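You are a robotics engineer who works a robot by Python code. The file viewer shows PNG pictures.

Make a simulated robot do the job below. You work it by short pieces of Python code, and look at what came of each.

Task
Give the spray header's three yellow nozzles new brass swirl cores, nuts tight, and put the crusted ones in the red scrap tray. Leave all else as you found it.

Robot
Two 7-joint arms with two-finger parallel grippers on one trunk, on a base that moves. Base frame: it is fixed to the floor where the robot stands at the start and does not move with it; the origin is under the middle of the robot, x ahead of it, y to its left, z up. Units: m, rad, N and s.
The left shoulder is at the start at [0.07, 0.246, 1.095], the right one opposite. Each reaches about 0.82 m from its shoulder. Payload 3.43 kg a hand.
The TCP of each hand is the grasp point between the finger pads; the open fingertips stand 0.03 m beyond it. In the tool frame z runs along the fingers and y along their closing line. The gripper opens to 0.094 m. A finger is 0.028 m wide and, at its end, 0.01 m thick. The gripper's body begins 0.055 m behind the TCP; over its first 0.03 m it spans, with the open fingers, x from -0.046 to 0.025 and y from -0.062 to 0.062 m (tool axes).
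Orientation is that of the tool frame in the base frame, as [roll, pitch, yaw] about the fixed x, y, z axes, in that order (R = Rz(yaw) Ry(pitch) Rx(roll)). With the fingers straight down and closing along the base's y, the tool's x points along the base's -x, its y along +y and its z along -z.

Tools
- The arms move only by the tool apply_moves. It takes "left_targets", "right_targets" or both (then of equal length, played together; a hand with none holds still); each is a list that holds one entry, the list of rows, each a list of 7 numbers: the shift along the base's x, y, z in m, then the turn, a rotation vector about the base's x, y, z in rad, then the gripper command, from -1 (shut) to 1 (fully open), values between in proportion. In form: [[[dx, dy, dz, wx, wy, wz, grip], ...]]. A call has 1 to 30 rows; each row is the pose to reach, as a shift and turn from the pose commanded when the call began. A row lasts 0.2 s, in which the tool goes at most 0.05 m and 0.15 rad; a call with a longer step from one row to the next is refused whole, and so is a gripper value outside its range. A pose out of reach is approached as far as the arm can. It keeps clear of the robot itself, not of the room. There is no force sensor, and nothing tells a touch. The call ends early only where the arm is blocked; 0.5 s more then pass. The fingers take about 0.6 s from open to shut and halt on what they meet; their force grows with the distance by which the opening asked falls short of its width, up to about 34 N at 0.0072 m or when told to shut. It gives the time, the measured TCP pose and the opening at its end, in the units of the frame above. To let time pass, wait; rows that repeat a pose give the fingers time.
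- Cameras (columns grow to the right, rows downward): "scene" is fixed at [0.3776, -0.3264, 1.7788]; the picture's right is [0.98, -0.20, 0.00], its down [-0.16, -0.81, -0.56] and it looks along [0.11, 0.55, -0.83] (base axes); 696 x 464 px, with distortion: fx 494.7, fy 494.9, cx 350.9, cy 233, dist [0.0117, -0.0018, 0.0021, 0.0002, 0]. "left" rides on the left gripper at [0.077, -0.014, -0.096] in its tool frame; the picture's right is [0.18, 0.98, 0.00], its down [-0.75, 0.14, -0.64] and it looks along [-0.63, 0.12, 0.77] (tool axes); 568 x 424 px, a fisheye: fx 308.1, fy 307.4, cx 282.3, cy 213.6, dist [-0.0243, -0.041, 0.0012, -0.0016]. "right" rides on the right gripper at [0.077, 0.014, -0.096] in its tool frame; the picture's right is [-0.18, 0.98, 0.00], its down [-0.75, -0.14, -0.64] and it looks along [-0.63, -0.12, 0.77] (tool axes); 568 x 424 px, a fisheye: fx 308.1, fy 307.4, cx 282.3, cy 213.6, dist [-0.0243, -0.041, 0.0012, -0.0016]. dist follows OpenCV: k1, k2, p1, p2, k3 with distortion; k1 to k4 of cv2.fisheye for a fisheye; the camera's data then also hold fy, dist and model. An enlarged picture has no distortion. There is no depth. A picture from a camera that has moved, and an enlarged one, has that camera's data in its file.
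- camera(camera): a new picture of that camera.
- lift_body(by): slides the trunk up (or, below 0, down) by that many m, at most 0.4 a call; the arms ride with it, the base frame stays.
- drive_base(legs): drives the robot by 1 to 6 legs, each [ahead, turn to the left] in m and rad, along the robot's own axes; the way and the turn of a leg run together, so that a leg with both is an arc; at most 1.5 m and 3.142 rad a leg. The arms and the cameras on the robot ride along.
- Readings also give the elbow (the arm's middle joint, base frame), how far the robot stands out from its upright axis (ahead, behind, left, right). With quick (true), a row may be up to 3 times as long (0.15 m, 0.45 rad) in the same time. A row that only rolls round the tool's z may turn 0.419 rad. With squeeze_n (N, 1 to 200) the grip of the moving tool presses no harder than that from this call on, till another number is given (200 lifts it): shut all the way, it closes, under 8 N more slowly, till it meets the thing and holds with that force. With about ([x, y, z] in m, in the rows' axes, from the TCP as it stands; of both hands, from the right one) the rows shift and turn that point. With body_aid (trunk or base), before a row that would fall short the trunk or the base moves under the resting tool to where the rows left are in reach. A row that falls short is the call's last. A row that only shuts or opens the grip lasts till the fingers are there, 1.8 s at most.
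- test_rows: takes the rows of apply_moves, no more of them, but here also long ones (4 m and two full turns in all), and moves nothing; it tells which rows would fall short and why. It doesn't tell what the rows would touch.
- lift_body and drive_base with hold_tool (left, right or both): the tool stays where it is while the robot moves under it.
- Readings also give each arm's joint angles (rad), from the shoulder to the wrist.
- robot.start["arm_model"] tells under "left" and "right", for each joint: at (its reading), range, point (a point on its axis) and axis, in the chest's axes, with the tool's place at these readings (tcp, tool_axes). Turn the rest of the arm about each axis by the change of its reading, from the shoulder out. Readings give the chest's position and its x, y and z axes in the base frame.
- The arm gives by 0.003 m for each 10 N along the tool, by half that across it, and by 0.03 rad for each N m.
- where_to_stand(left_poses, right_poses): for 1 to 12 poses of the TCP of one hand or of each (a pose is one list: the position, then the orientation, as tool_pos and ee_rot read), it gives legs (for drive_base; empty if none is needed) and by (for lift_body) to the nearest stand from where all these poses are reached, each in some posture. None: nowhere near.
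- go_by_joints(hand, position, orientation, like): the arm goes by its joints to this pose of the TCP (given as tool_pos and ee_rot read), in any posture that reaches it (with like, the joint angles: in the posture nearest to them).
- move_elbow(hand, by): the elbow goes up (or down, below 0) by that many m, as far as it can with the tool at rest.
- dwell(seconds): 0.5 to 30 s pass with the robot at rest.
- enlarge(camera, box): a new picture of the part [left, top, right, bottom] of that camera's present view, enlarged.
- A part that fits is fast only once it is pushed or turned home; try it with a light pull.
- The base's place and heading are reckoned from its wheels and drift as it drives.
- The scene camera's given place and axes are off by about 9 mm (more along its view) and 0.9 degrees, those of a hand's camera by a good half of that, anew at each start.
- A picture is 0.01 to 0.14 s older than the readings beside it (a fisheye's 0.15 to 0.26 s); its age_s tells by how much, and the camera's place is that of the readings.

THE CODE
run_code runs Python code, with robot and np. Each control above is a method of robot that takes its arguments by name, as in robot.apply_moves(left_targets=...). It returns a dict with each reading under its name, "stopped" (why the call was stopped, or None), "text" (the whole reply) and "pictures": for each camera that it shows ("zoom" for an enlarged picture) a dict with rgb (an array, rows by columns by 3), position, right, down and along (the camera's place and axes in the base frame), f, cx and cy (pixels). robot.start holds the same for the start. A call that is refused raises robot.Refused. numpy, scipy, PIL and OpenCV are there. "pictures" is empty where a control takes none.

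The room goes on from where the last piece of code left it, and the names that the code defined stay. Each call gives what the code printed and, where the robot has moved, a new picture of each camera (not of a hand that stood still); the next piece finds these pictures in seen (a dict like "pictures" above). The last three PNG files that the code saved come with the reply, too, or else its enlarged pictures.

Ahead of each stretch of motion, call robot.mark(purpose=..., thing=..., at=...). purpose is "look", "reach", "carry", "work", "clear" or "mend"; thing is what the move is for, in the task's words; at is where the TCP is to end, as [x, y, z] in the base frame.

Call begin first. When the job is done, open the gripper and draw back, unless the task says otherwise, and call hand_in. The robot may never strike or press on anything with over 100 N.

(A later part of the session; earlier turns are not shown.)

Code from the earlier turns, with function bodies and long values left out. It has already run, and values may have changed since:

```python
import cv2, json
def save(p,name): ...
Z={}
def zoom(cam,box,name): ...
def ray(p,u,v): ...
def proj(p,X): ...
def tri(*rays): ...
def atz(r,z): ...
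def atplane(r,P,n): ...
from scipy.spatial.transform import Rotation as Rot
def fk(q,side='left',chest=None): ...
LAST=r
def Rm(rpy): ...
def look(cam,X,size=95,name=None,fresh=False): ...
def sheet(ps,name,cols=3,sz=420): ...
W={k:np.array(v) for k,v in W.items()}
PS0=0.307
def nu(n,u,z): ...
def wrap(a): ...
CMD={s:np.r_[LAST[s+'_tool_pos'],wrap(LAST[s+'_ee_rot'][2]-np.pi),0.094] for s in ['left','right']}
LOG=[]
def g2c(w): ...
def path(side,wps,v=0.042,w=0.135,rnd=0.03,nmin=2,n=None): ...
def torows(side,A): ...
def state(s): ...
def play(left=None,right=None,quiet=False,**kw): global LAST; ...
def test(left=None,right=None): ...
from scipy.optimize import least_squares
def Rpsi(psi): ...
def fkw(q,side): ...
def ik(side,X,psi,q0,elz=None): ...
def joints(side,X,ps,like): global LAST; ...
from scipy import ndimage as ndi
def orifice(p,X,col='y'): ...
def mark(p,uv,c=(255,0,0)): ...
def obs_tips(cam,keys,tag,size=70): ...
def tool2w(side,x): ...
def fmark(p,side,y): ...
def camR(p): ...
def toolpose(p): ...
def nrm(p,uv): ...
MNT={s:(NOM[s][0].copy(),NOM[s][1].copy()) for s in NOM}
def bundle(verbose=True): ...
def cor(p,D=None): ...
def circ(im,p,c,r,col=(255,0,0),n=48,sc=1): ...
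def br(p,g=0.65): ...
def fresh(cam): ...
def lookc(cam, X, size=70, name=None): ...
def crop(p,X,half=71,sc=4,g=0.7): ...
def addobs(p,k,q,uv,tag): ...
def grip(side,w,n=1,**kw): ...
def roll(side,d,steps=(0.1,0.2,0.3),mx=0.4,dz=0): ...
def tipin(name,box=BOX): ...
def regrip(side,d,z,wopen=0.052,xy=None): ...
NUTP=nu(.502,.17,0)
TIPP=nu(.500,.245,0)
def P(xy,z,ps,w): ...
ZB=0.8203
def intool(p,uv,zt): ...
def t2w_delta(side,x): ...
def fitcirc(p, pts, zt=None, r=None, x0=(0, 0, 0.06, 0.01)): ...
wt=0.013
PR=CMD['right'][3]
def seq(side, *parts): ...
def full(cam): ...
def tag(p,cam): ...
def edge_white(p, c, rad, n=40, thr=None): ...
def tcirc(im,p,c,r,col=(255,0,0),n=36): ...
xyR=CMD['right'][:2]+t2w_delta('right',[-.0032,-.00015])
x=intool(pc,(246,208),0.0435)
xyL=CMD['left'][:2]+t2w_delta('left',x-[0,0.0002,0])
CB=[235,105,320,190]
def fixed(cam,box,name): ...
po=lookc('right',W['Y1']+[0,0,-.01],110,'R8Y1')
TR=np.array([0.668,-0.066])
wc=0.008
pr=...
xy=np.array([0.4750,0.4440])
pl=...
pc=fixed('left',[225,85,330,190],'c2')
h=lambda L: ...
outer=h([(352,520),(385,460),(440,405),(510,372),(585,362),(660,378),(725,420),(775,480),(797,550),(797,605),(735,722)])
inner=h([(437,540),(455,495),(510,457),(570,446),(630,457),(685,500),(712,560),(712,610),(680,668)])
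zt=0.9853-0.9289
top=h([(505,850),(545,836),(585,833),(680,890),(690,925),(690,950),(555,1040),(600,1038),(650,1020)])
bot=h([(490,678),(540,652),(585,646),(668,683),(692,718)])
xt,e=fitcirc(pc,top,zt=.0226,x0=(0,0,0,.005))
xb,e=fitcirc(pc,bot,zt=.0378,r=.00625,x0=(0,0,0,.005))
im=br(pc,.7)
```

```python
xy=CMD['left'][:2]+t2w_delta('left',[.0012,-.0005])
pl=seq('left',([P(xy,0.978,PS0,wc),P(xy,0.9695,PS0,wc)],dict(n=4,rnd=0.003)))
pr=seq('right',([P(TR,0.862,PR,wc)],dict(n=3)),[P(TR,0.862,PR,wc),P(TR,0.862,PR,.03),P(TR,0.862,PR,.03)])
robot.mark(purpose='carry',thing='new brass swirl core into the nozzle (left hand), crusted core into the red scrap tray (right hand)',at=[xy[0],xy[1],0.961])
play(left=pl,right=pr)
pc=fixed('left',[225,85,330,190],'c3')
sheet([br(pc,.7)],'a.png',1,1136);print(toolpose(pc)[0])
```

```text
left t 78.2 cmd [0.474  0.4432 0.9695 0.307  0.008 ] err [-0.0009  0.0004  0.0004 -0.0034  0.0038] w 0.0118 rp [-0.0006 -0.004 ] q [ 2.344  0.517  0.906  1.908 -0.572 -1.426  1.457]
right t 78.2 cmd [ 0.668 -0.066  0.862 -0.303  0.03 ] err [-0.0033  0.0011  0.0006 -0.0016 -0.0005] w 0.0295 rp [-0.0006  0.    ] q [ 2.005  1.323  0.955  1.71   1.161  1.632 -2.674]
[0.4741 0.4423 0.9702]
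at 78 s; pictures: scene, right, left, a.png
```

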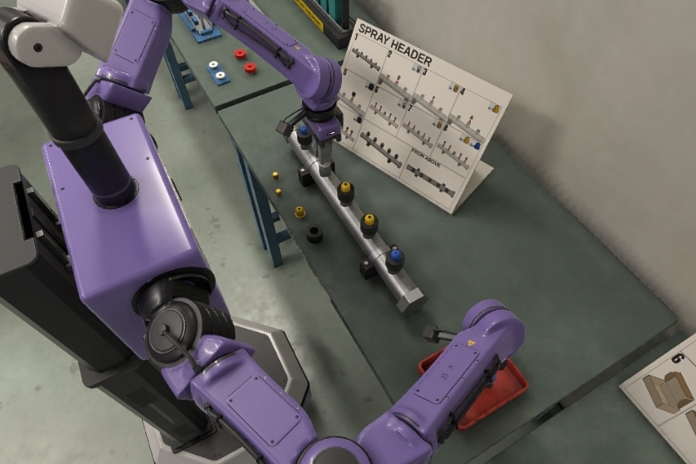

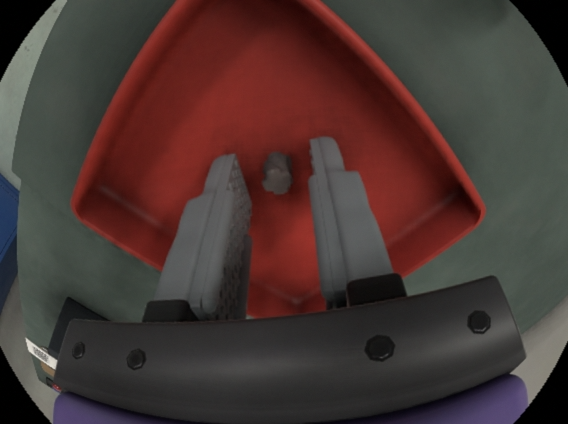

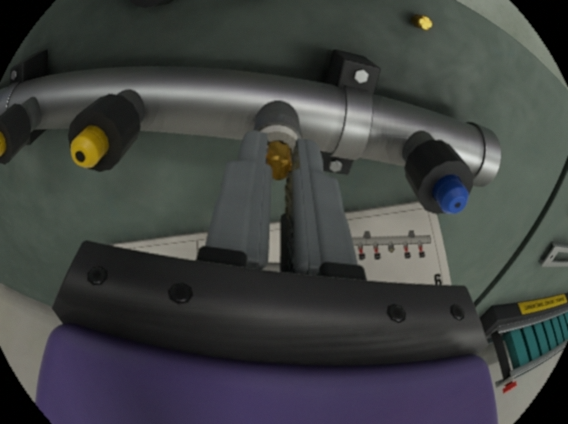

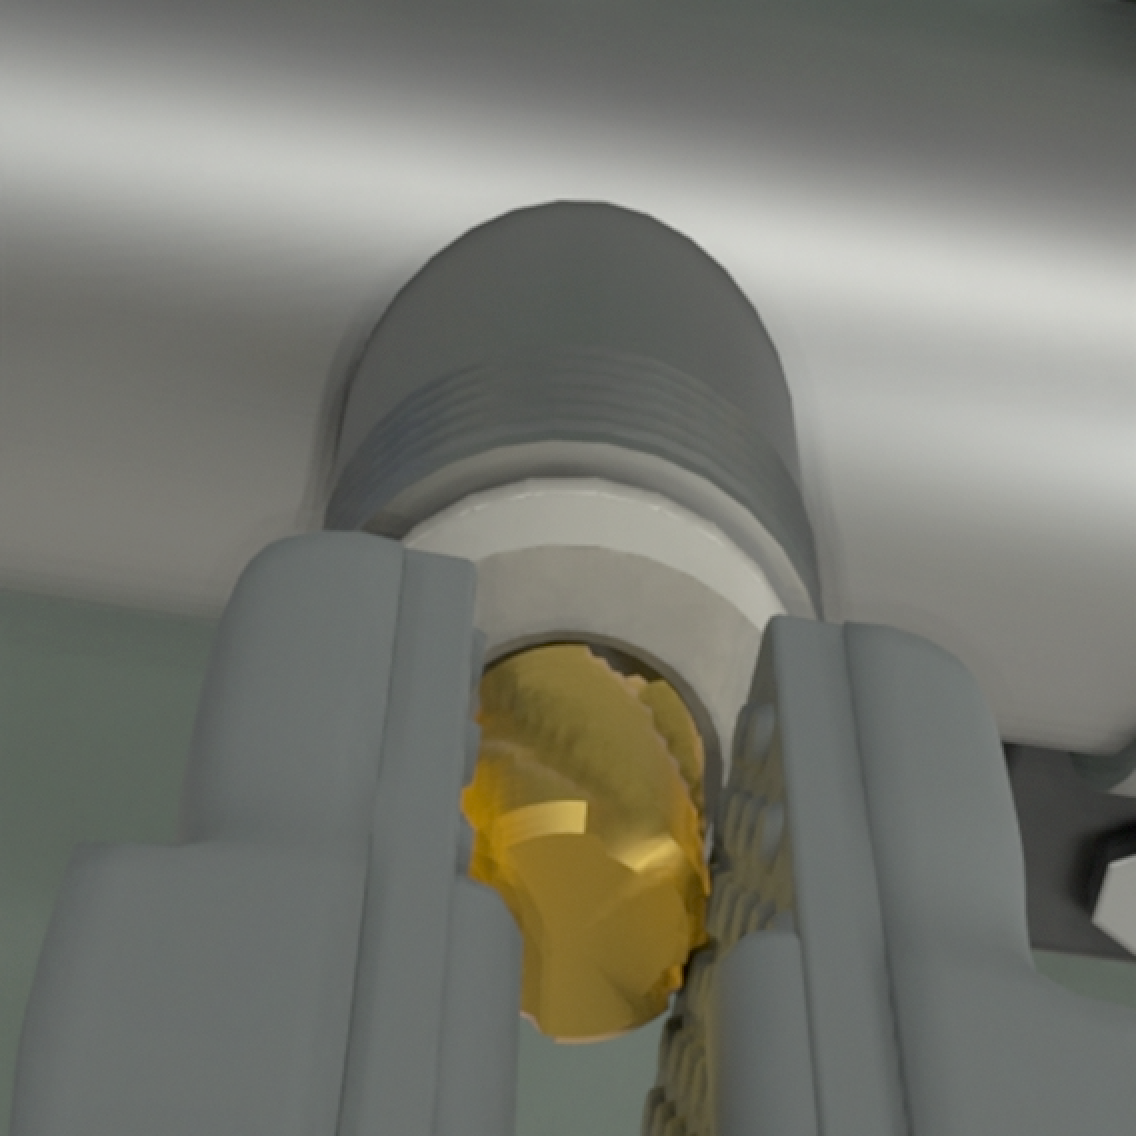

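```python
outer=h([(480,560),(560,545),(640,556),(710,586),(762,630)]);inner=h([(487,652),(560,632),(620,640),(680,678),(715,735),(723,780)])
zt=0.970-0.9289
print(fitcirc(pc,outer,zt=zt,r=.0124)[0]*1000,fitcirc(pc,inner,zt=zt,r=.0078)[0]*1000)
for r_,z_ in [(.0065,.0376),(.0065,.0386),(.0063,.0386),(.0063,.0396)]: print(fitcirc(pc,bot,zt=z_,r=r_,x0=(0,0,0,.005))[0]*1000)
# core length from the earlier free-standing views
for k,uvs in [('L7C',None)]:
    p=Z[k];top=[(215,143),(257,138),(300,172),(322,198),(326,222),(292,276),(240,286),(180,258),(165,232),(163,200)]
    xt,e=fitcirc(p,top,zt=.0435,x0=(0.01,0,0,.005));print(xt*1000,e)
    ims=[]
    for L in [.015,.017]:
        im=br(p,.7);tcirc(im,p,xt[:3],xt[3]);tcirc(im,p,xt[:3]+[0,0,.001],.0064,(0,0,255));tcirc(im,p,xt[:3]+[0,0,L],.0064,(0,255,0));ims.append(im[:340,80:420])
sheet(ims,'a.png',2,680)
ps=look('scene',W['Y1'],80);save(dict(rgb=br(ps,.8)),'b.png')
```

```text
[-1.8268  0.2126 41.1    12.4   ] [-1.801   0.1145 41.1     7.8   ]
[ 0.4162  0.0526 37.6     6.5   ]
[-0.0598  0.1477 38.6     6.5   ]
[ 0.1872  0.1591 38.6     6.3   ]
[-0.2881  0.2543 39.6     6.3   ]
[ 9.7169 -2.5048 43.5     5.5765] 0.000205060314404844
at 78 s; pictures: a.png, b.png
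```

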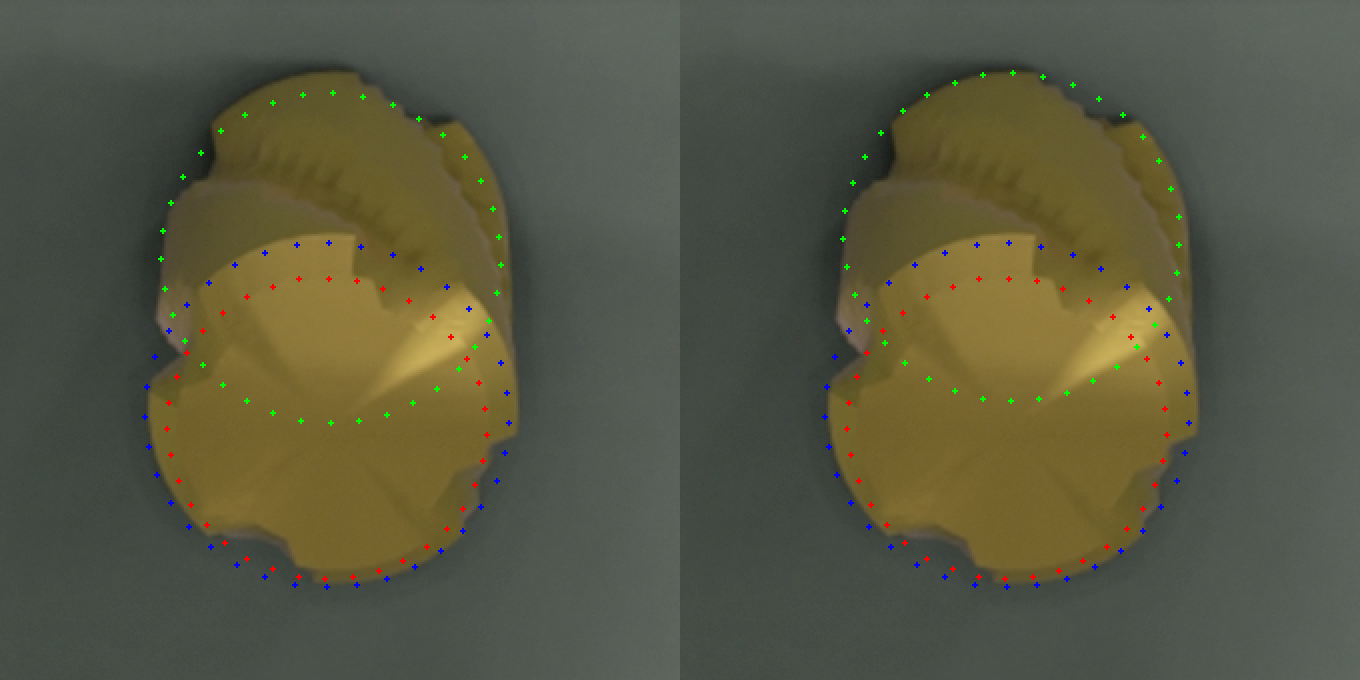

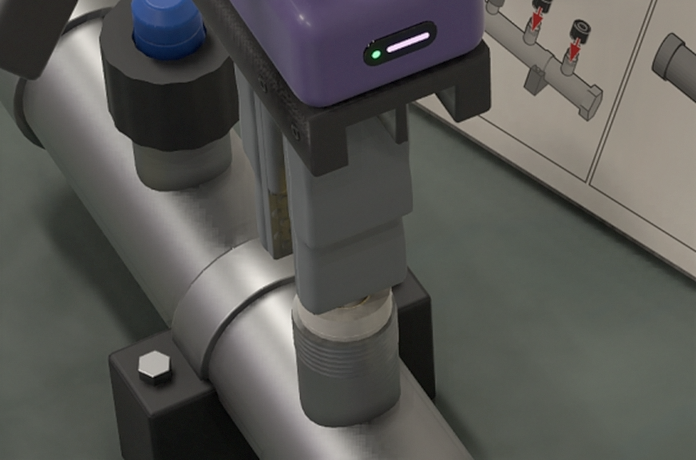

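```python
def pnp(keys,side='left',size=60,prt=True):
    fresh(side);ob=[]
    for k in keys:
        p=lookc(side,W[k],size);q=cor(p);uv=orifice(q,W[k],'y' if k[0]=='Y' else 'b')
        if uv is not None and np.linalg.norm(uv-proj(q,W[k]))<60: ob.append((k,p,uv))
    tp,R,_=toolpose(ob[0][1])
    def f(x):
        R2=Rot.from_rotvec(x[3:]).as_matrix()@R;e=list(x[:3]/.0007)+list(x[3:]/.0012)
        for k,p,uv in ob:
            c=MNT[side][1].T@(R2.T@(W[k]-tp-x[:3])-MNT[side][0]);m=np.r_[nrm(p,uv),1]
            e+=list(np.cross(c/np.linalg.norm(c),m/np.linalg.norm(m))/.0008)
        return e
    s=least_squares(f,np.zeros(6),x_scale=1e-3);T=tp+s.x[:3];R2=Rot.from_rotvec(s.x[3:]).as_matrix()@R
    if prt: print('pnp',[o[0] for o in ob],T,'-cmd',(T-CMD[side][:3])*1000,'adj',s.x*1000,'cost',round(s.cost,2))
    return T,R2
T,R2=pnp(['Y2','B0','Y3'])
print('seat in tool',R2.T@(W['Y1']-[0,0,.022]-T)*1000)
p=Z['t1'];print(intool(p,(295.96,295.44),.0133)*1000)
```

```text
pnp ['Y2', 'B0'] [0.4736 0.4436 0.9701] -cmd [-0.383   0.4241  0.6088] adj [-0.4533  1.2579 -0.12    0.6317  0.2222 -0.4061] cost 2.2
seat in tool [-1.5821 -0.2873 41.197 ]
[ 0.771   0.1521 13.3   ]
at 78 s; pictures: 181_zoom.png, 182_zoom.png, 183_zoom.png
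```

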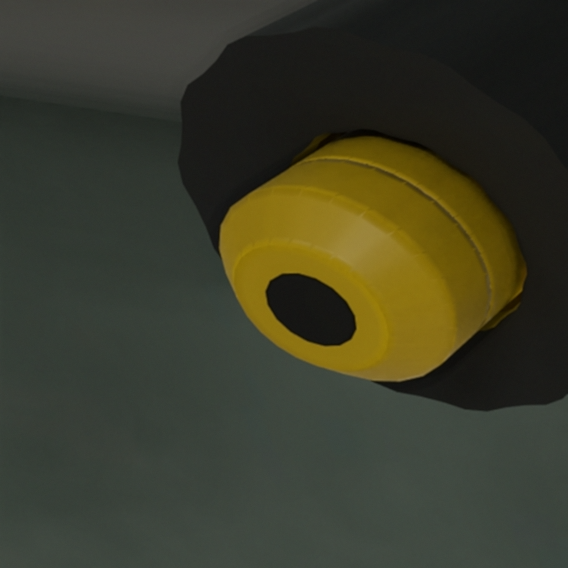

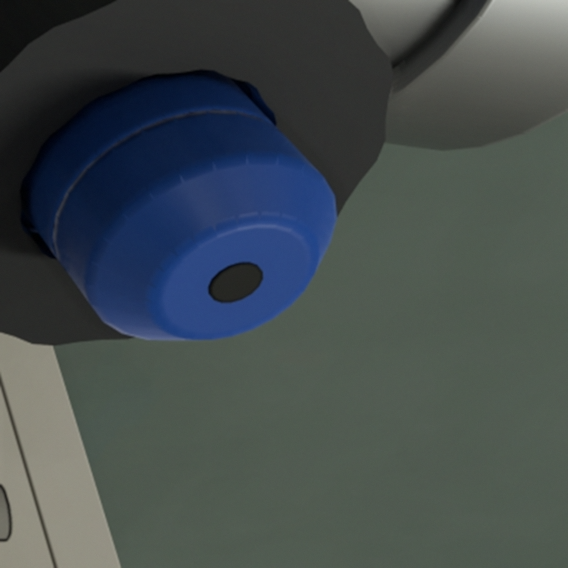

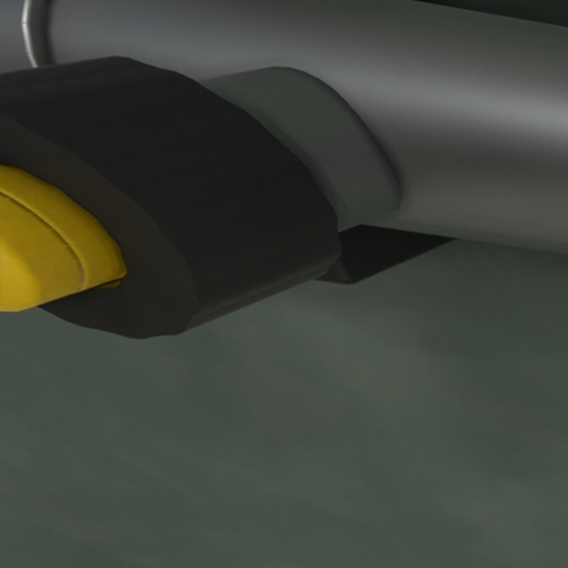

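```python
xy=np.array([0.4759,0.4438])
robot.mark(purpose='work',thing='new brass swirl core into the first yellow nozzle',at=[xy[0],xy[1],0.96])
play(left=[P(xy,0.9692,PS0,wc),P(xy,0.968,PS0,wc),P(xy,0.9662,PS0,wc)])
pc=fixed('left',[225,85,330,190],'c4')
T,R2=pnp(['Y2','B0']);print('seat in tool',R2.T@(W['Y1']-[0,0,.022]-T)*1000)
sheet([br(pc,.7)],'a.png',1,1136)
```

```text
left t 79.2 cmd [0.4759 0.4438 0.9662 0.307  0.008 ] err [ 0.0005 -0.0006  0.0001 -0.0014  0.0038] w 0.0118 rp [ 0.0006 -0.002 ] q [ 2.334  0.51   0.902  1.897 -0.579 -1.417  1.45 ]
pnp ['Y2', 'B0'] [0.4765 0.4444 0.9676] -cmd [0.5963 0.572  1.417 ] adj [-0.027   1.8656  1.2775  0.7825  0.2493 -0.4116] cost 5.79
seat in tool [ 1.4745 -0.163  38.7155]
at 79 s; pictures: scene, left, a.png
```

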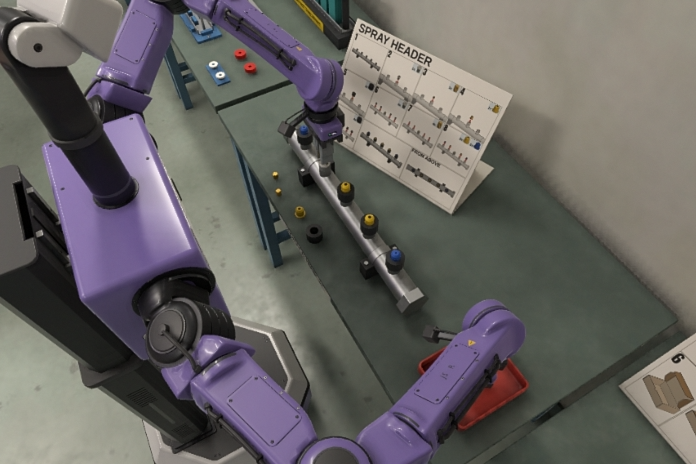

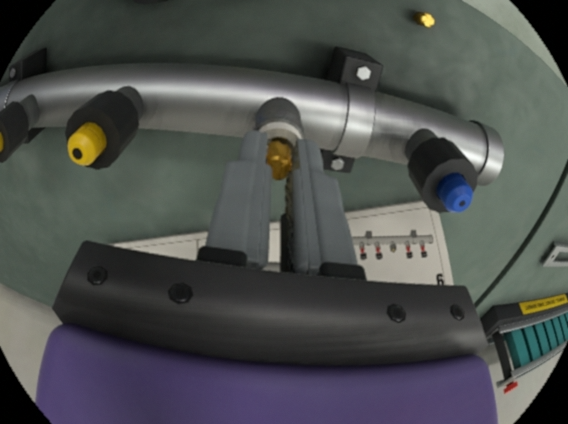

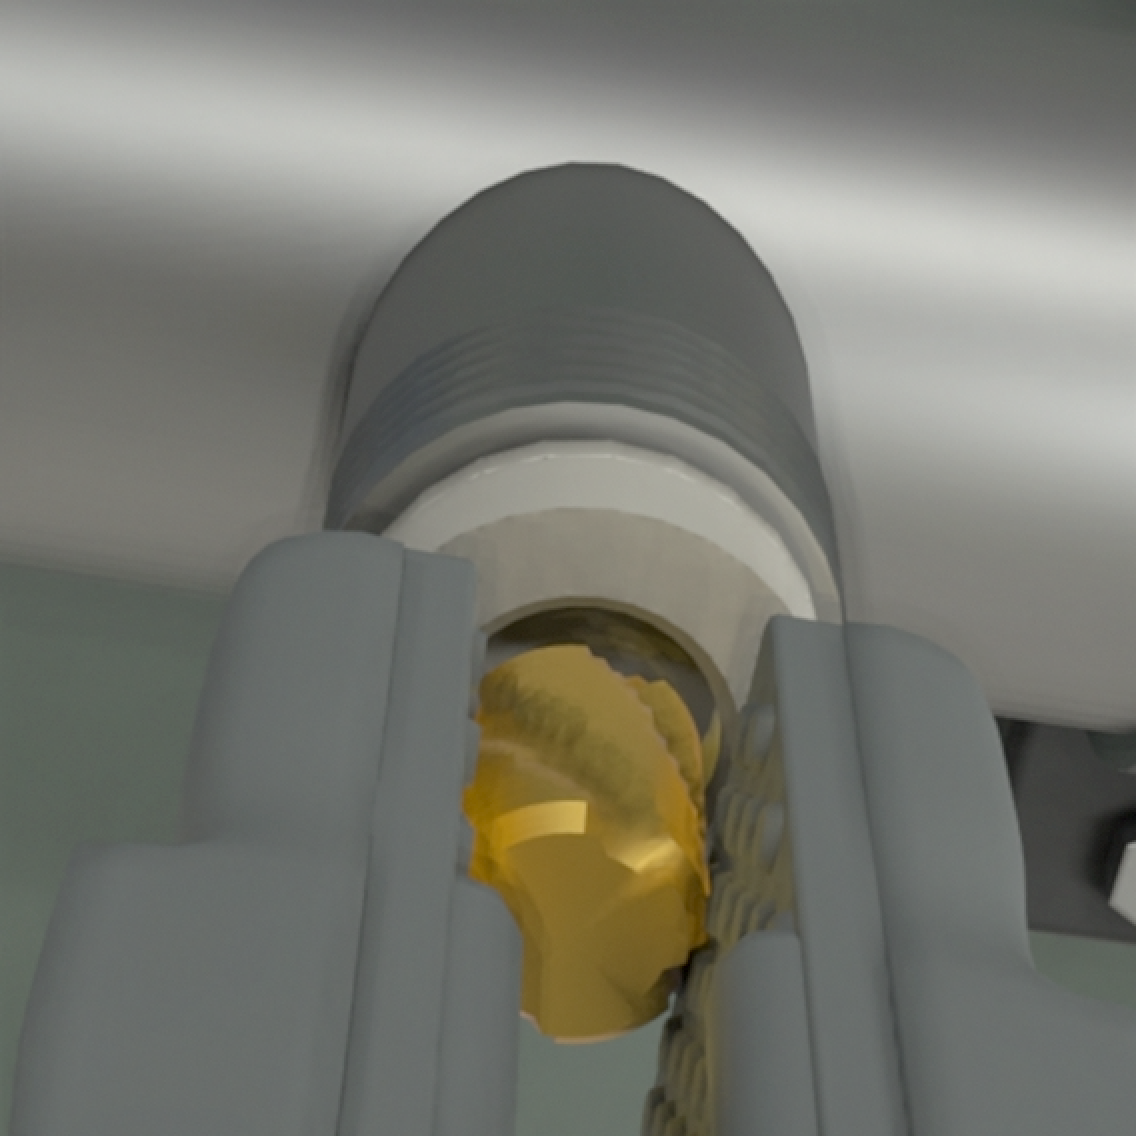

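```python
xy=np.array([0.4753,0.4437])
play(left=[P(xy,0.9658,PS0,wc),P(xy,0.964,PS0,wc),P(xy,0.962,PS0,wc),P(xy,0.960,PS0,wc),P(xy,0.9585,PS0,wc)])
pc=fixed('left',[225,85,330,190],'c5')
T,R2=pnp(['Y2','B0']);print('seat in tool',R2.T@(W['Y1']-[0,0,.022]-T)*1000)
sheet([br(pc,.7)],'a.png',1,1136)
```

```text
left t 80.6 cmd [0.4753 0.4437 0.9585 0.307  0.008 ] err [ 0.0002 -0.0011  0.0015 -0.0024  0.0038] w 0.0118 rp [-0.0004 -0.002 ] q [ 2.316  0.518  0.908  1.908 -0.607 -1.408  1.461]
pnp ['Y2', 'B0'] [0.476  0.4444 0.9603] -cmd [0.6859 0.6922 1.825 ] adj [ 0.4448  2.1608  0.0678  1.0394  0.3306 -0.8062] cost 6.06
seat in tool [ 1.0036 -0.3237 31.4225]
at 81 s; pictures: scene, left, a.png
```

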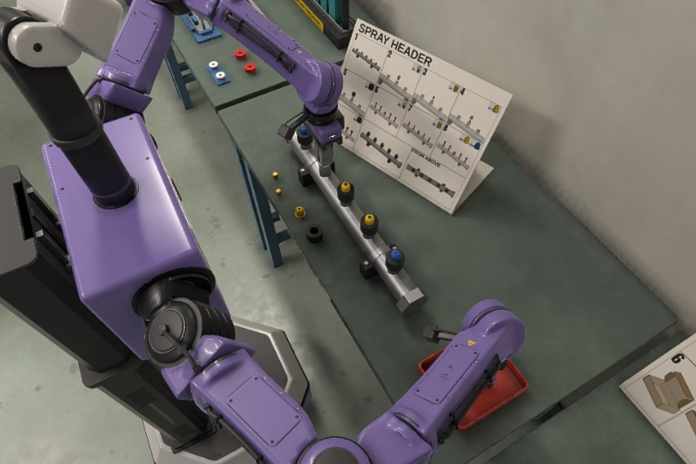

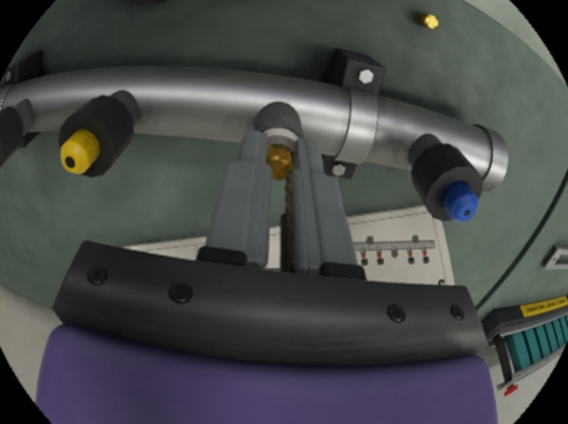

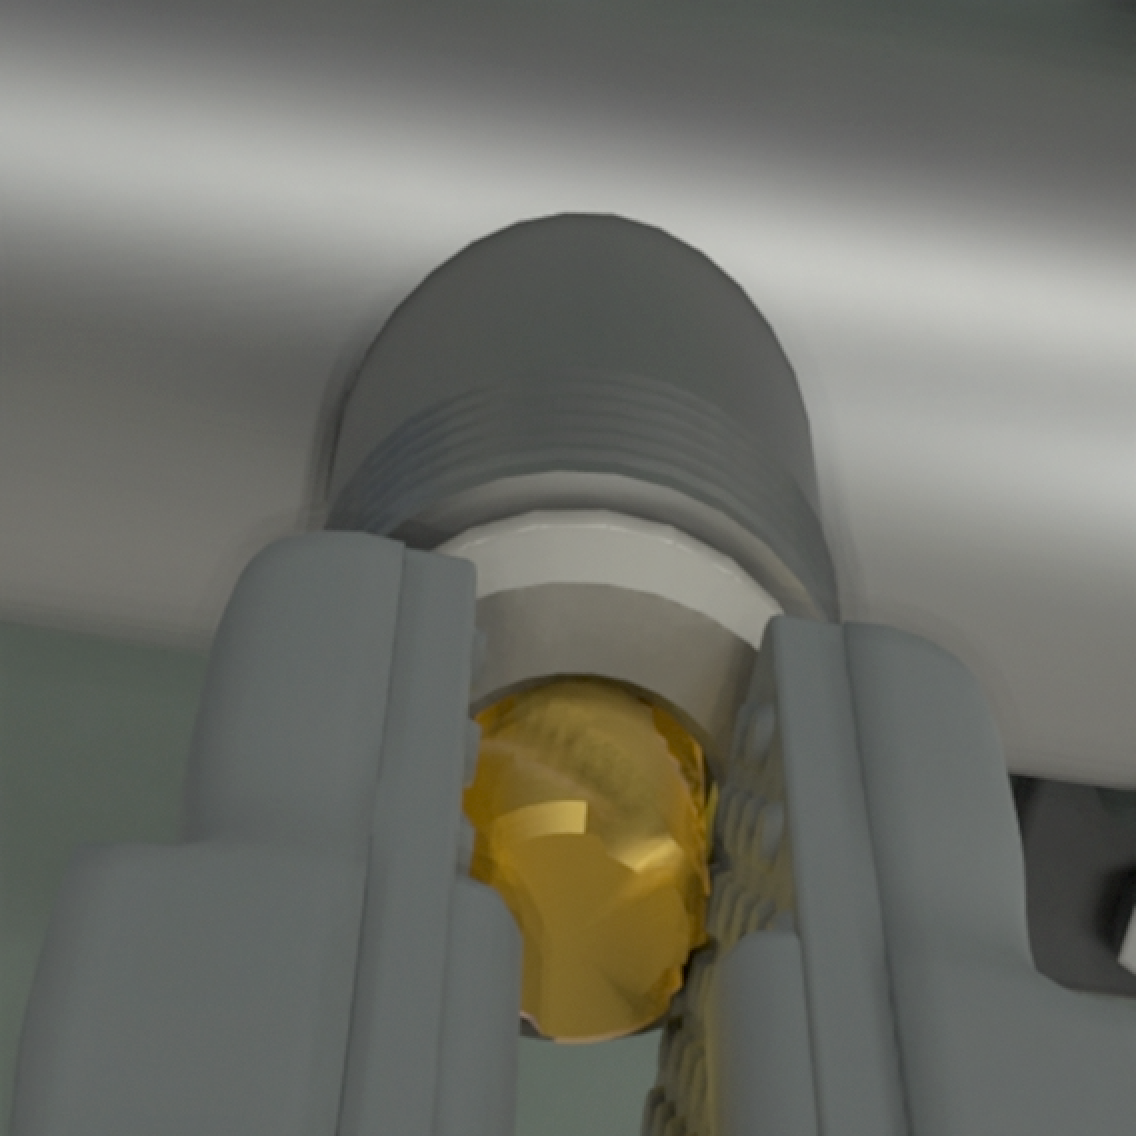

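```python
robot.mark(purpose='clear',thing='new brass swirl core in the first yellow nozzle',at=[xy[0],xy[1],0.99])
a=P(xy,0.9592,PS0,.03)
play(left=seq('left',[a,a],([P(xy,0.99,PS0,.034)],dict(v=0.02))))
T,R2=pnp(['Y2','B0'])
def seatview(k,name):
    p=lookc('left',W[k]+[0,0,-.018],70,name);c=R2.T@(W[k]-[0,0,.022]-T)
    im=br(p,.75);tcirc(im,p,c,.0124);tcirc(im,p,c-[0,0,.010],.0056,(0,255,0));print('seat',c*1000)
    sheet([br(p,.75),im],'a.png',2,568);return p
p=seatview('Y1','L9')
```

```text
left t 82.3 cmd [0.4753 0.4437 0.99   0.307  0.034 ] err [-0.0005  0.0001 -0.0015 -0.0024 -0.0005] w 0.0335 rp [-0.0004 -0.002 ] q [ 2.37   0.52   0.918  1.89  -0.529 -1.47   1.454]
pnp ['Y2', 'B0'] [0.4754 0.4451 0.9867] -cmd [ 0.0561  1.4203 -3.3126] adj [ 0.2833  1.6714 -1.3348  0.6526  0.1337 -0.4031] cost 5.29
seat [ 0.598  -1.2154 57.7829]
at 82 s; pictures: scene, left, a.png
```

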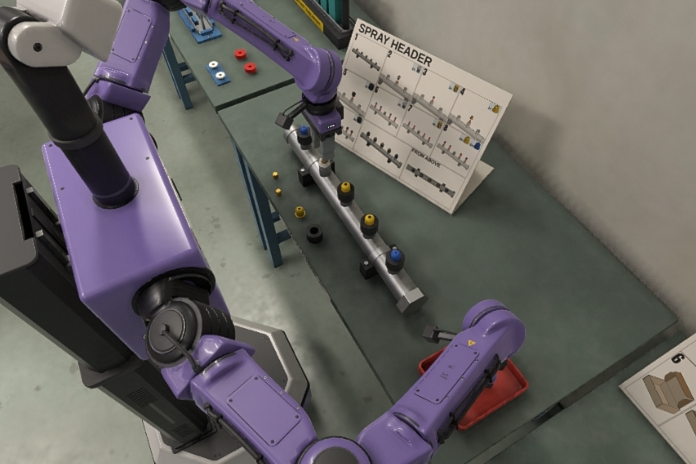

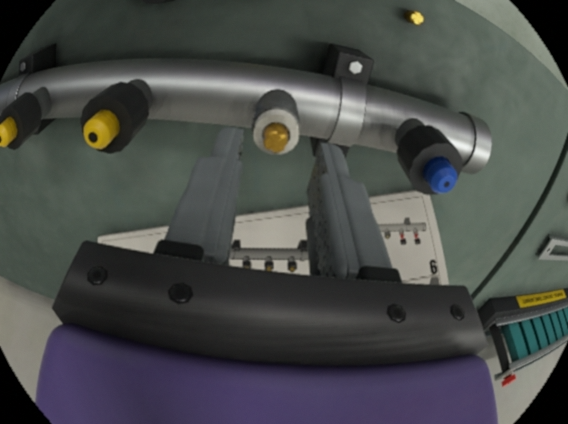

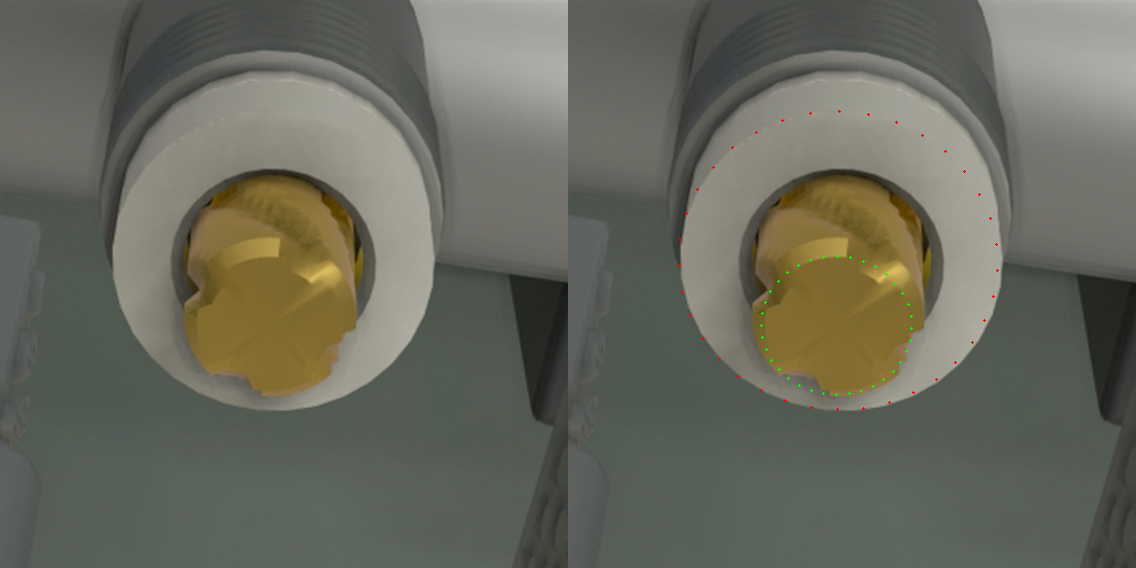

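```python
robot.mark(purpose='reach',thing='tip of the first yellow nozzle',at=[TIPP[0],TIPP[1],0.856])
play(left=path('left',[P(TIPP,0.985,PS0,.036),P(TIPP,0.880,PS0,.036)],rnd=0.05))
def seetip(xy,ztop,name):
    fresh('left');X=np.r_[xy[:2],ztop];p=lookc('left',X-[0,0,.008],90,name);uv=orifice(cor(p),X)
    z=(toolpose(p)[0][2]+CMD['left'][2]+.0005)/2
    x=intool(p,uv,z-ztop);print('tip in tool',x*1000,'world',atz(ray(cor(p),*uv),ztop));save(dict(rgb=mark(br(p),uv)),'a.png');return x
x=seetip(TIPP,ZB+.022,'L10')
```

```text
left t 84.1 cmd [0.4023 0.385  0.88   0.307  0.036 ] err [-0.0027  0.0032 -0.0013 -0.0014  0.0004] w 0.0364 rp [0.0026 0.    ] q [ 2.278  0.415  0.85   2.187 -0.88  -1.096  1.696]
tip in tool [ 0.1141 -3.1917 37.298 ] world [0.4008 0.3843 0.8423]
at 84 s; pictures: scene, left, a.png
```

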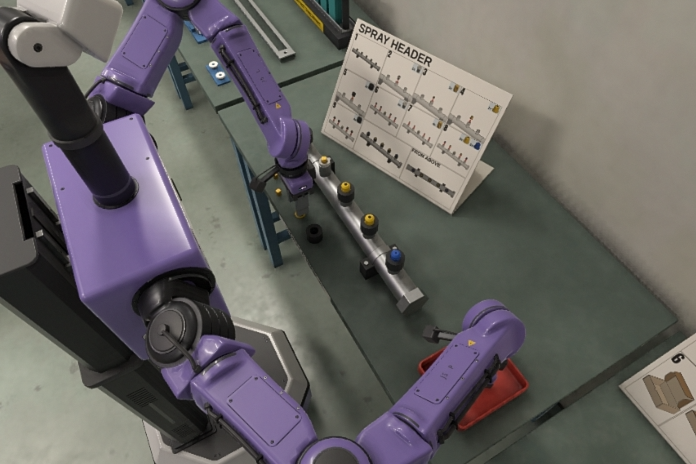

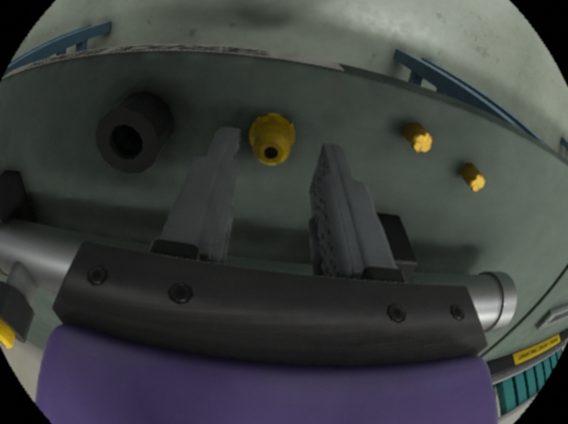

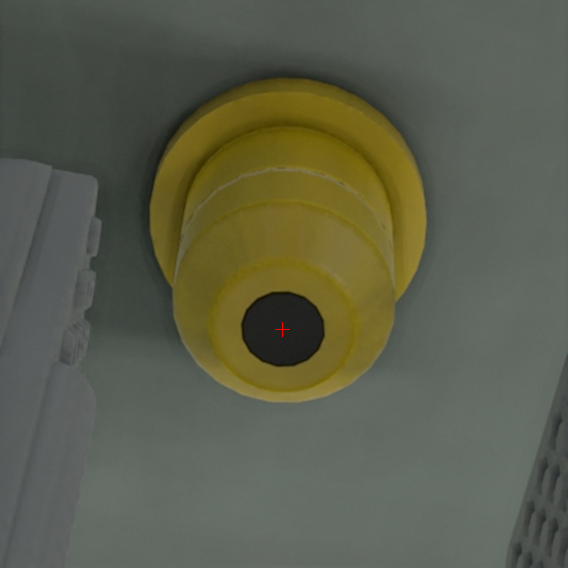

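```python
for t,d in LOG:
    if 'left' in d:
        c,s,rp,q,_=d['left'];print(t,c[:4],(s-c)[:3]*1000)
print(toolpose(Z['L10']),LAST['text'])
```

```text
17.4 [ 0.4741  0.444   0.99   -3.55  ] [-0.5944  0.0954 -0.7   ]
19.9 [ 0.4751  0.4436  0.945  -4.08  ] [-0.2793 -0.6609 -0.8   ]
22.3 [ 0.4751  0.4436  0.945  -1.28  ] [-1.3793  0.7391  0.5   ]
23.8 [0.4751 0.4436 0.9478 0.32  ] [-1.1793  0.1391 -1.    ]
25.3 [0.4751 0.4436 0.9486 2.02  ] [-1.1793  0.1391 -1.3   ]
26.4 [0.4751 0.4436 0.9488 2.64  ] [ 0.4207  0.1391 -2.2   ]
31.3 [ 0.4751  0.4436  0.947  -4.035 ] [ 0.7207 -0.1609 -0.1   ]
32.9 [ 0.4751  0.4436  0.9497 -2.465 ] [ 0.1207  0.5391 -2.2   ]
34.4 [ 0.4751  0.4436  0.9502 -0.895 ] [-0.4793  0.3391 -2.3   ]
36.0 [0.4751 0.4436 0.9507 0.675 ] [ 0.1207 -0.2609 -2.    ]
37.5 [0.4751 0.4436 0.9512 2.245 ] [-0.0793 -1.0609 -1.9   ]
42.6 [ 0.4751  0.4436  0.949  -4.038 ] [-0.4793 -0.5609  0.7   ]
44.2 [ 0.4751  0.4436  0.952  -2.468 ] [-0.5793 -0.6609 -3.    ]
45.7 [ 0.4751  0.4436  0.9525 -0.898 ] [-0.2793 -0.6609 -3.    ]
47.2 [0.4751 0.4436 0.953  0.672 ] [-0.4793  0.3391 -3.3   ]
48.7 [0.4751 0.4436 0.9535 2.242 ] [0.6207 0.4391 0.6   ]
50.1 [0.4751 0.4436 0.998  2.242 ] [-1.0793 -0.0609  0.2   ]
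54.2 [0.4269 0.3141 0.8535 0.307 ] [-0.796  0.484  4.   ]
56.5 [0.475  0.4436 0.997  0.307 ] [-0.7  0.9  1.2]
59.0 [0.4756 0.4445 0.9638 0.307 ] [-0.7038  0.1183  0.    ]
60.5 [0.4756 0.4445 1.003  0.307 ] [ 1.6962 -1.0817  0.3   ]
62.7 [0.4023 0.385  0.8552 0.307 ] [0.235 0.115 1.6  ]
67.5 [0.488  0.8377 0.882  0.307 ] [-1.8198  0.215  -0.9   ]
69.8 [0.446 0.798 0.88  0.307] [ 0.2 -0.9 -0.9]
72.9 [0.437  0.7924 0.8583 0.307 ] [0.8467 0.294  1.4   ]
76.7 [0.475 0.444 0.985 0.307] [-1.   0.5  0.7]
78.2 [0.474  0.4432 0.9695 0.307 ] [-0.9072  0.4393  0.4   ]
79.2 [0.4759 0.4438 0.9662 0.307 ] [ 0.5 -0.6  0.1]
80.6 [0.4753 0.4437 0.9585 0.307 ] [ 0.2 -1.1  1.5]
82.3 [0.4753 0.4437 0.99   0.307 ] [-0.5  0.1 -1.5]
84.1 [0.4023 0.385  0.88   0.307 ] [-2.665  3.215 -1.3  ]
(array([0.4004, 0.3876, 0.8787]), array([[-0.9539, -0.3001, -0.0003],
       [-0.3001,  0.9539, -0.0015],
       [ 0.0007, -0.0013, -1.    ]]), array([ 0.0017, -0.0012, -0.    ])) time: 84.1
left_tool_pos: [0.3996, 0.3882, 0.8787]
left_ee_rot: [-3.139, 0.0, -2.836]
left_gripper_width: 0.0364
left_joint angles: [2.278, 0.415, 0.85, 2.187, -0.88, -1.096, 1.696]
left_elbow: [0.248, 0.621, 1.2584]
right_tool_pos: [0.6647, -0.0649, 0.8627]
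right_ee_rot: [3.139, 0.0, 2.837]
right_gripper_width: 0.0295
right_joint angles: [2.005, 1.323, 0.955, 1.712, 1.161, 1.632, -2.674]
right_elbow: [0.3875, -0.2405, 1.1195]
left joints allow a turn about the tool's z of: [5.585, -2.443]
trunk travel left (down, up): [-0.675, 0.165]
robot x, y, heading: [0.0784, 0.2106, 0.304]
stands out: [0.529, 0.272, 0.416, 0.588]
chest position: [0.076, 0.207, 1.0936]
chest axes: [[0.954, 0.2997, 0.0], [-0.2997, 0.954, 0.0001], [0.0001, -0.0001, 1.0]]
at 84 s; pictures: none, as the robot has not moved
```

```python
CMD['right'][:4]-=[0.002,-0.003,-0.0011,0]   # that earlier re-basing was a passing error too
xy=np.array([0.4018,0.3846])
play(left=seq('left',([P(xy,0.8555,PS0,.034)],dict(n=4)),[P(xy,0.8555,PS0,.034),P(xy,0.8555,PS0,wt)]))
p1=tipin('t4');print(toolpose(p1)[0]);sheet([br(Z['t3']),br(p1)],'a.png',2,568)
```

```text
left t 86.5 cmd [0.4018 0.3846 0.8555 0.307  0.013 ] err [ 0.0007  0.0017 -0.001  -0.0014  0.0051] w 0.0181 rp [ 0.0026 -0.002 ] q [ 2.222  0.377  0.824  2.168 -0.958 -1.04   1.717]
t4 orifice [291.8611 198.1111] on-axis tool [-0.0873 -0.5347 40.9683]
[0.403  0.3852 0.8547]
at 87 s; pictures: scene, left, a.png
```

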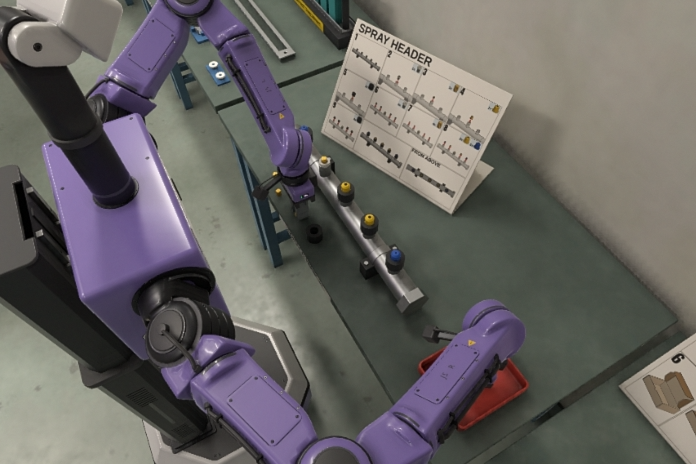

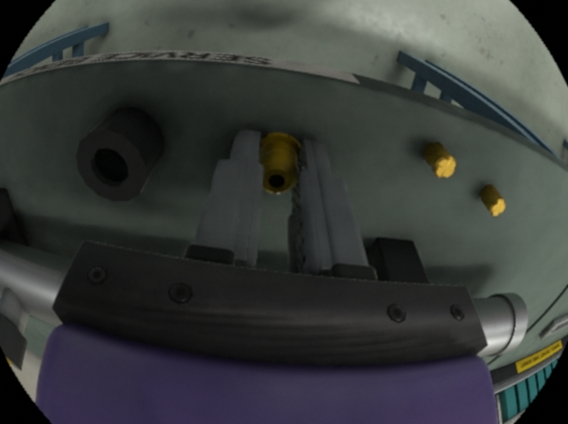

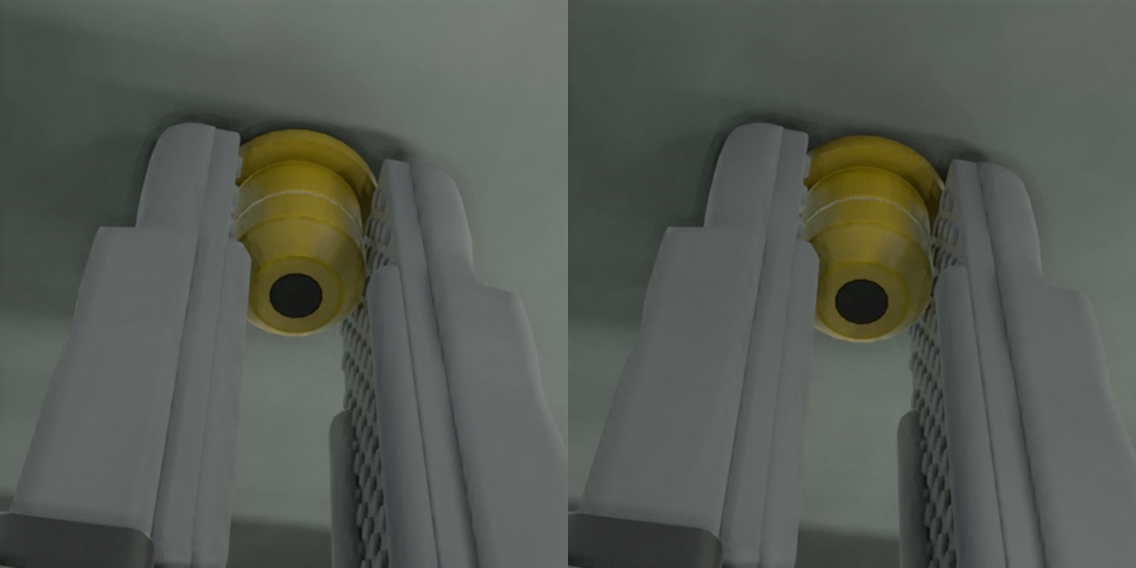

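```python
def orifice(p,X,col='y'):
    im=cv2.GaussianBlur(p['rgb'],(0,0),1.0).astype(float);R_,G_,B_=im[...,0],im[...,1],im[...,2]
    c=(R_+G_)/2-B_ if col=='y' else B_-R_
    uv=proj(p,X);best=None
    for thr in (22,14):
        lab,n=ndi.label(c<thr)
        for i,sl in enumerate(ndi.find_objects(lab),1):
            a=lab[sl]==i;A=a.sum()
            if A<60 or A>15000: continue
            yy,xx=np.nonzero(a);C=np.cov(xx,yy);fill=A/(4*np.pi*np.sqrt(max(np.linalg.det(C),1e-9)));ev=np.linalg.eigvalsh(C)
            if fill<0.985 or ev[0]/ev[1]<0.08: continue
            cc=np.array([xx.mean()+sl[1].start,yy.mean()+sl[0].start]);d=np.linalg.norm(cc-uv)
            if best is None or d<best[0]: best=(d,cc)
        if best is not None: break
    return None if best is None else best[1]
for k in ['t1','t2','t3','t4']:
    uv=orifice(Z[k],Z[k]['tp']+Rm(Z[k]['tr'])@[0,0,.013]);print(k,uv,None if uv is None else intool(Z[k],uv,.013)*1000)
robot.mark(purpose='carry',thing='tip of the first yellow nozzle',at=[.475,.4438,0.964])
xy0=xy;xy=np.array([0.4752,0.4437])
pl=seq('left',([P(xy0,0.99,PS0,wt),P(xy,1.0,PS0,wt),P(xy,0.986,PS0,wt)],dict(rnd=0.04)),[P(xy,0.981,PS0,wt),P(xy,0.978,PS0,wt)])
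play(left=pl)
T,R2=pnp(['Y2','B0']);print('seat in tool',R2.T@(W['Y1']-[0,0,.022]-T)*1000)
p1=tipin('t5');save(dict(rgb=br(p1)),'a.png')
```

```text
t1 [295.8758 295.2584] [ 0.9916  0.1021 13.    ]
t2 [295.6948 295.3036] [ 0.9803  0.0804 13.    ]
t3 [295.7322 295.347 ] [ 0.9746  0.0864 13.    ]
t4 [293.4431 301.4396] [-0.0103 -0.0329 13.    ]
left t 88.9 cmd [0.4752 0.4437 0.978  0.307  0.013 ] err [-0.0008 -0.0009 -0.001  -0.0024  0.0051] w 0.0181 rp [ 0.0006 -0.002 ] q [ 2.356  0.517  0.913  1.895 -0.552 -1.442  1.454]
pnp ['Y2', 'B0'] [0.4758 0.4438 0.9792] -cmd [0.5856 0.1427 1.1845] adj [ 0.5487  2.0636  1.8955  0.6249  0.1173 -0.0591] cost 8.74
seat in tool [ 0.6214  0.1791 50.2808]
t5 orifice [293.3073 301.7388] on-axis tool [-0.0086 -0.0504 12.9229]
at 89 s; pictures: scene, left, a.png
```

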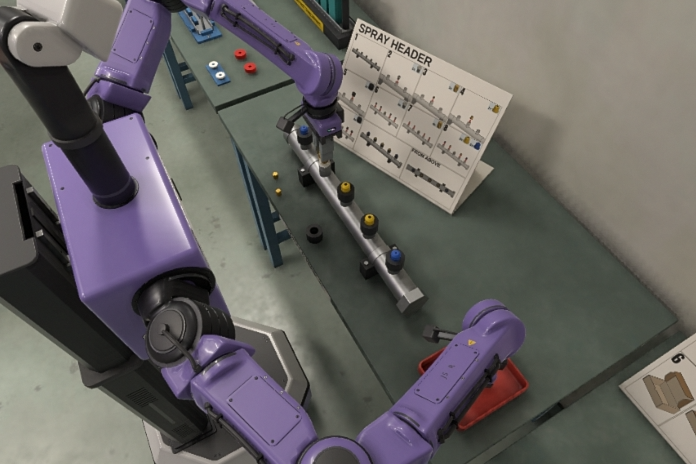

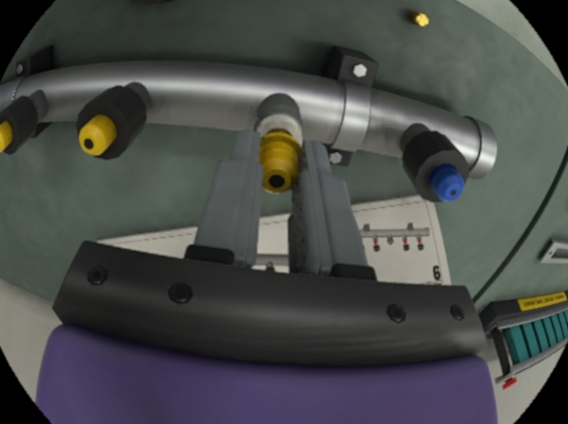

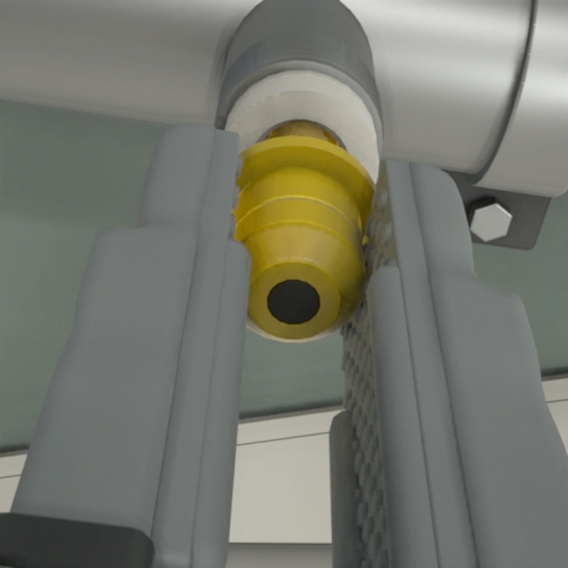

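```python
xy=np.array([0.4750,0.4437])
robot.mark(purpose='work',thing='tip onto the first yellow nozzle',at=[xy[0],xy[1],0.963])
play(left=[P(xy,z,PS0,wt) for z in (0.975,0.972,0.969,0.966,0.9635,0.962)])
T,R2=pnp(['Y2','B0']);print('seat in tool',R2.T@(W['Y1']-[0,0,.022]-T)*1000)
p1=tipin('t6');sheet([br(Z['t1']),br(p1)],'a.png',2,568)
```

```text
left t 90.4 cmd [0.475  0.4437 0.962  0.307  0.013 ] err [-0.0003  0.0003 -0.0001 -0.0024  0.0051] w 0.0181 rp [ 0.0036 -0.002 ] q [ 2.323  0.517  0.906  1.906 -0.597 -1.41   1.457]
pnp ['Y2', 'B0'] [0.4757 0.4444 0.9636] -cmd [0.6642 0.6775 1.6005] adj [-0.4224  1.5503  1.4623  1.0772  0.3762 -0.9461] cost 6.15
seat in tool [ 0.6974 -0.3335 34.6977]
t6 orifice [293.3665 301.7079] on-axis tool [-0.0073 -0.0429 12.9303]
at 90 s; pictures: scene, left, a.png
```

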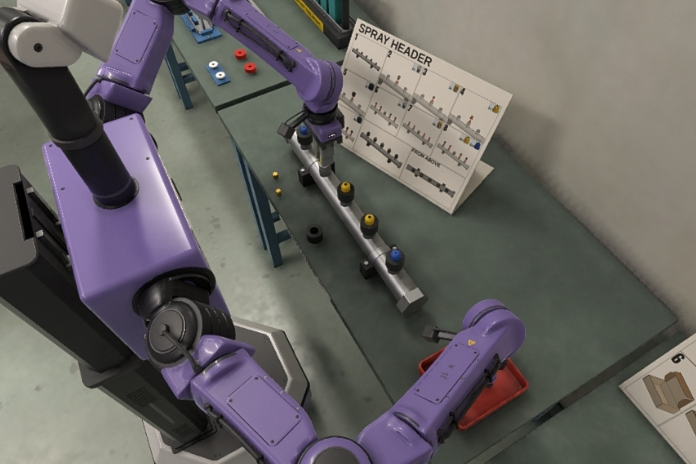

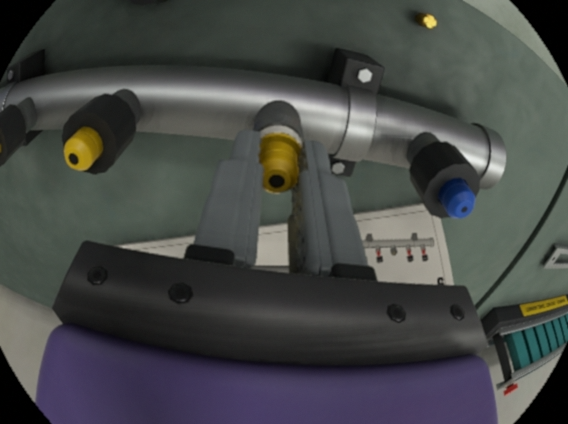

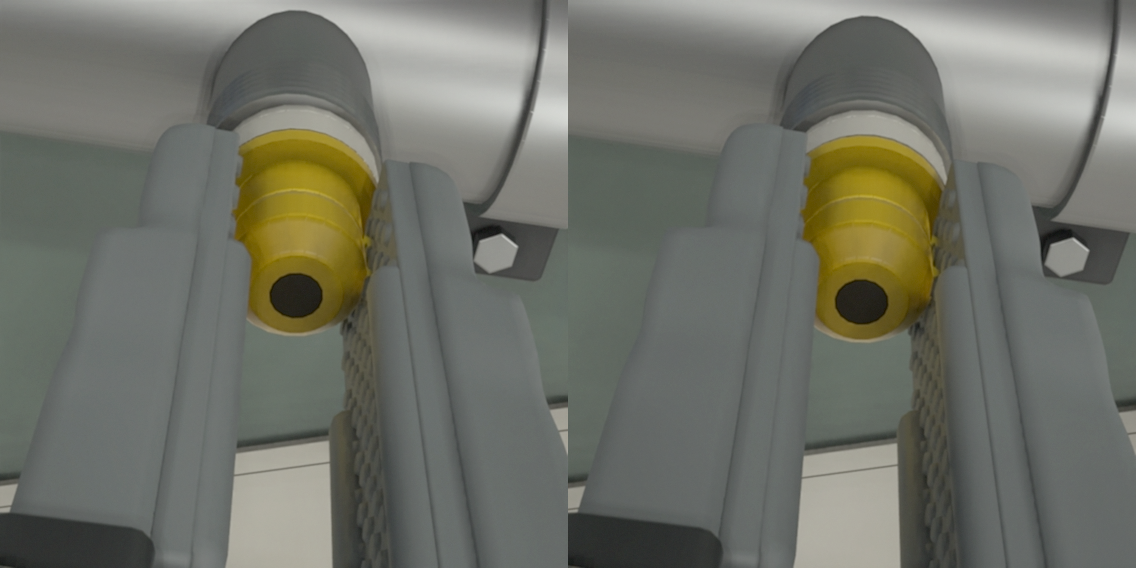

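```python
robot.mark(purpose='reach',thing='nut of the first yellow nozzle',at=[NUTP[0],NUTP[1],0.856])
a=P(xy,0.963,PS0,.034)
pl=seq('left',[a,a],([P(xy,1.0,PS0,.036),P(NUTP,0.995,PS0,.05),P(NUTP,0.895,PS0,.058)],dict(rnd=0.025)),[P(NUTP,0.884,PS0,.058)])
play(left=pl)
def seenut(xy,name):
    fresh('left');X=np.r_[xy[:2],ZB+.025];p=lookc('left',X-[0,0,.008],120,name);q=cor(p)
    im=br(p,.55);circ(im,q,X,.0105);circ(im,q,X,.019,(0,255,0));circ(im,q,X-[0,0,.025],.019,(0,0,255));save(dict(rgb=im),'a.png');print(toolpose(p)[0]);return p
p=seenut(NUTP,'L11')
ps=look('scene',W['Y1'],80);save(dict(rgb=br(ps,.8)),'b.png')
```

```text
left t 93.1 cmd [0.4269 0.3141 0.884  0.307  0.058 ] err [-0.0011 -0.0018  0.0004  0.0006  0.    ] w 0.058 rp [-0.0026 -0.002 ] q [ 2.262  0.147  0.941  2.    -0.73  -1.075  1.728]
[0.4266 0.3121 0.8854]
at 93 s; pictures: scene, left, a.png, b.png
```

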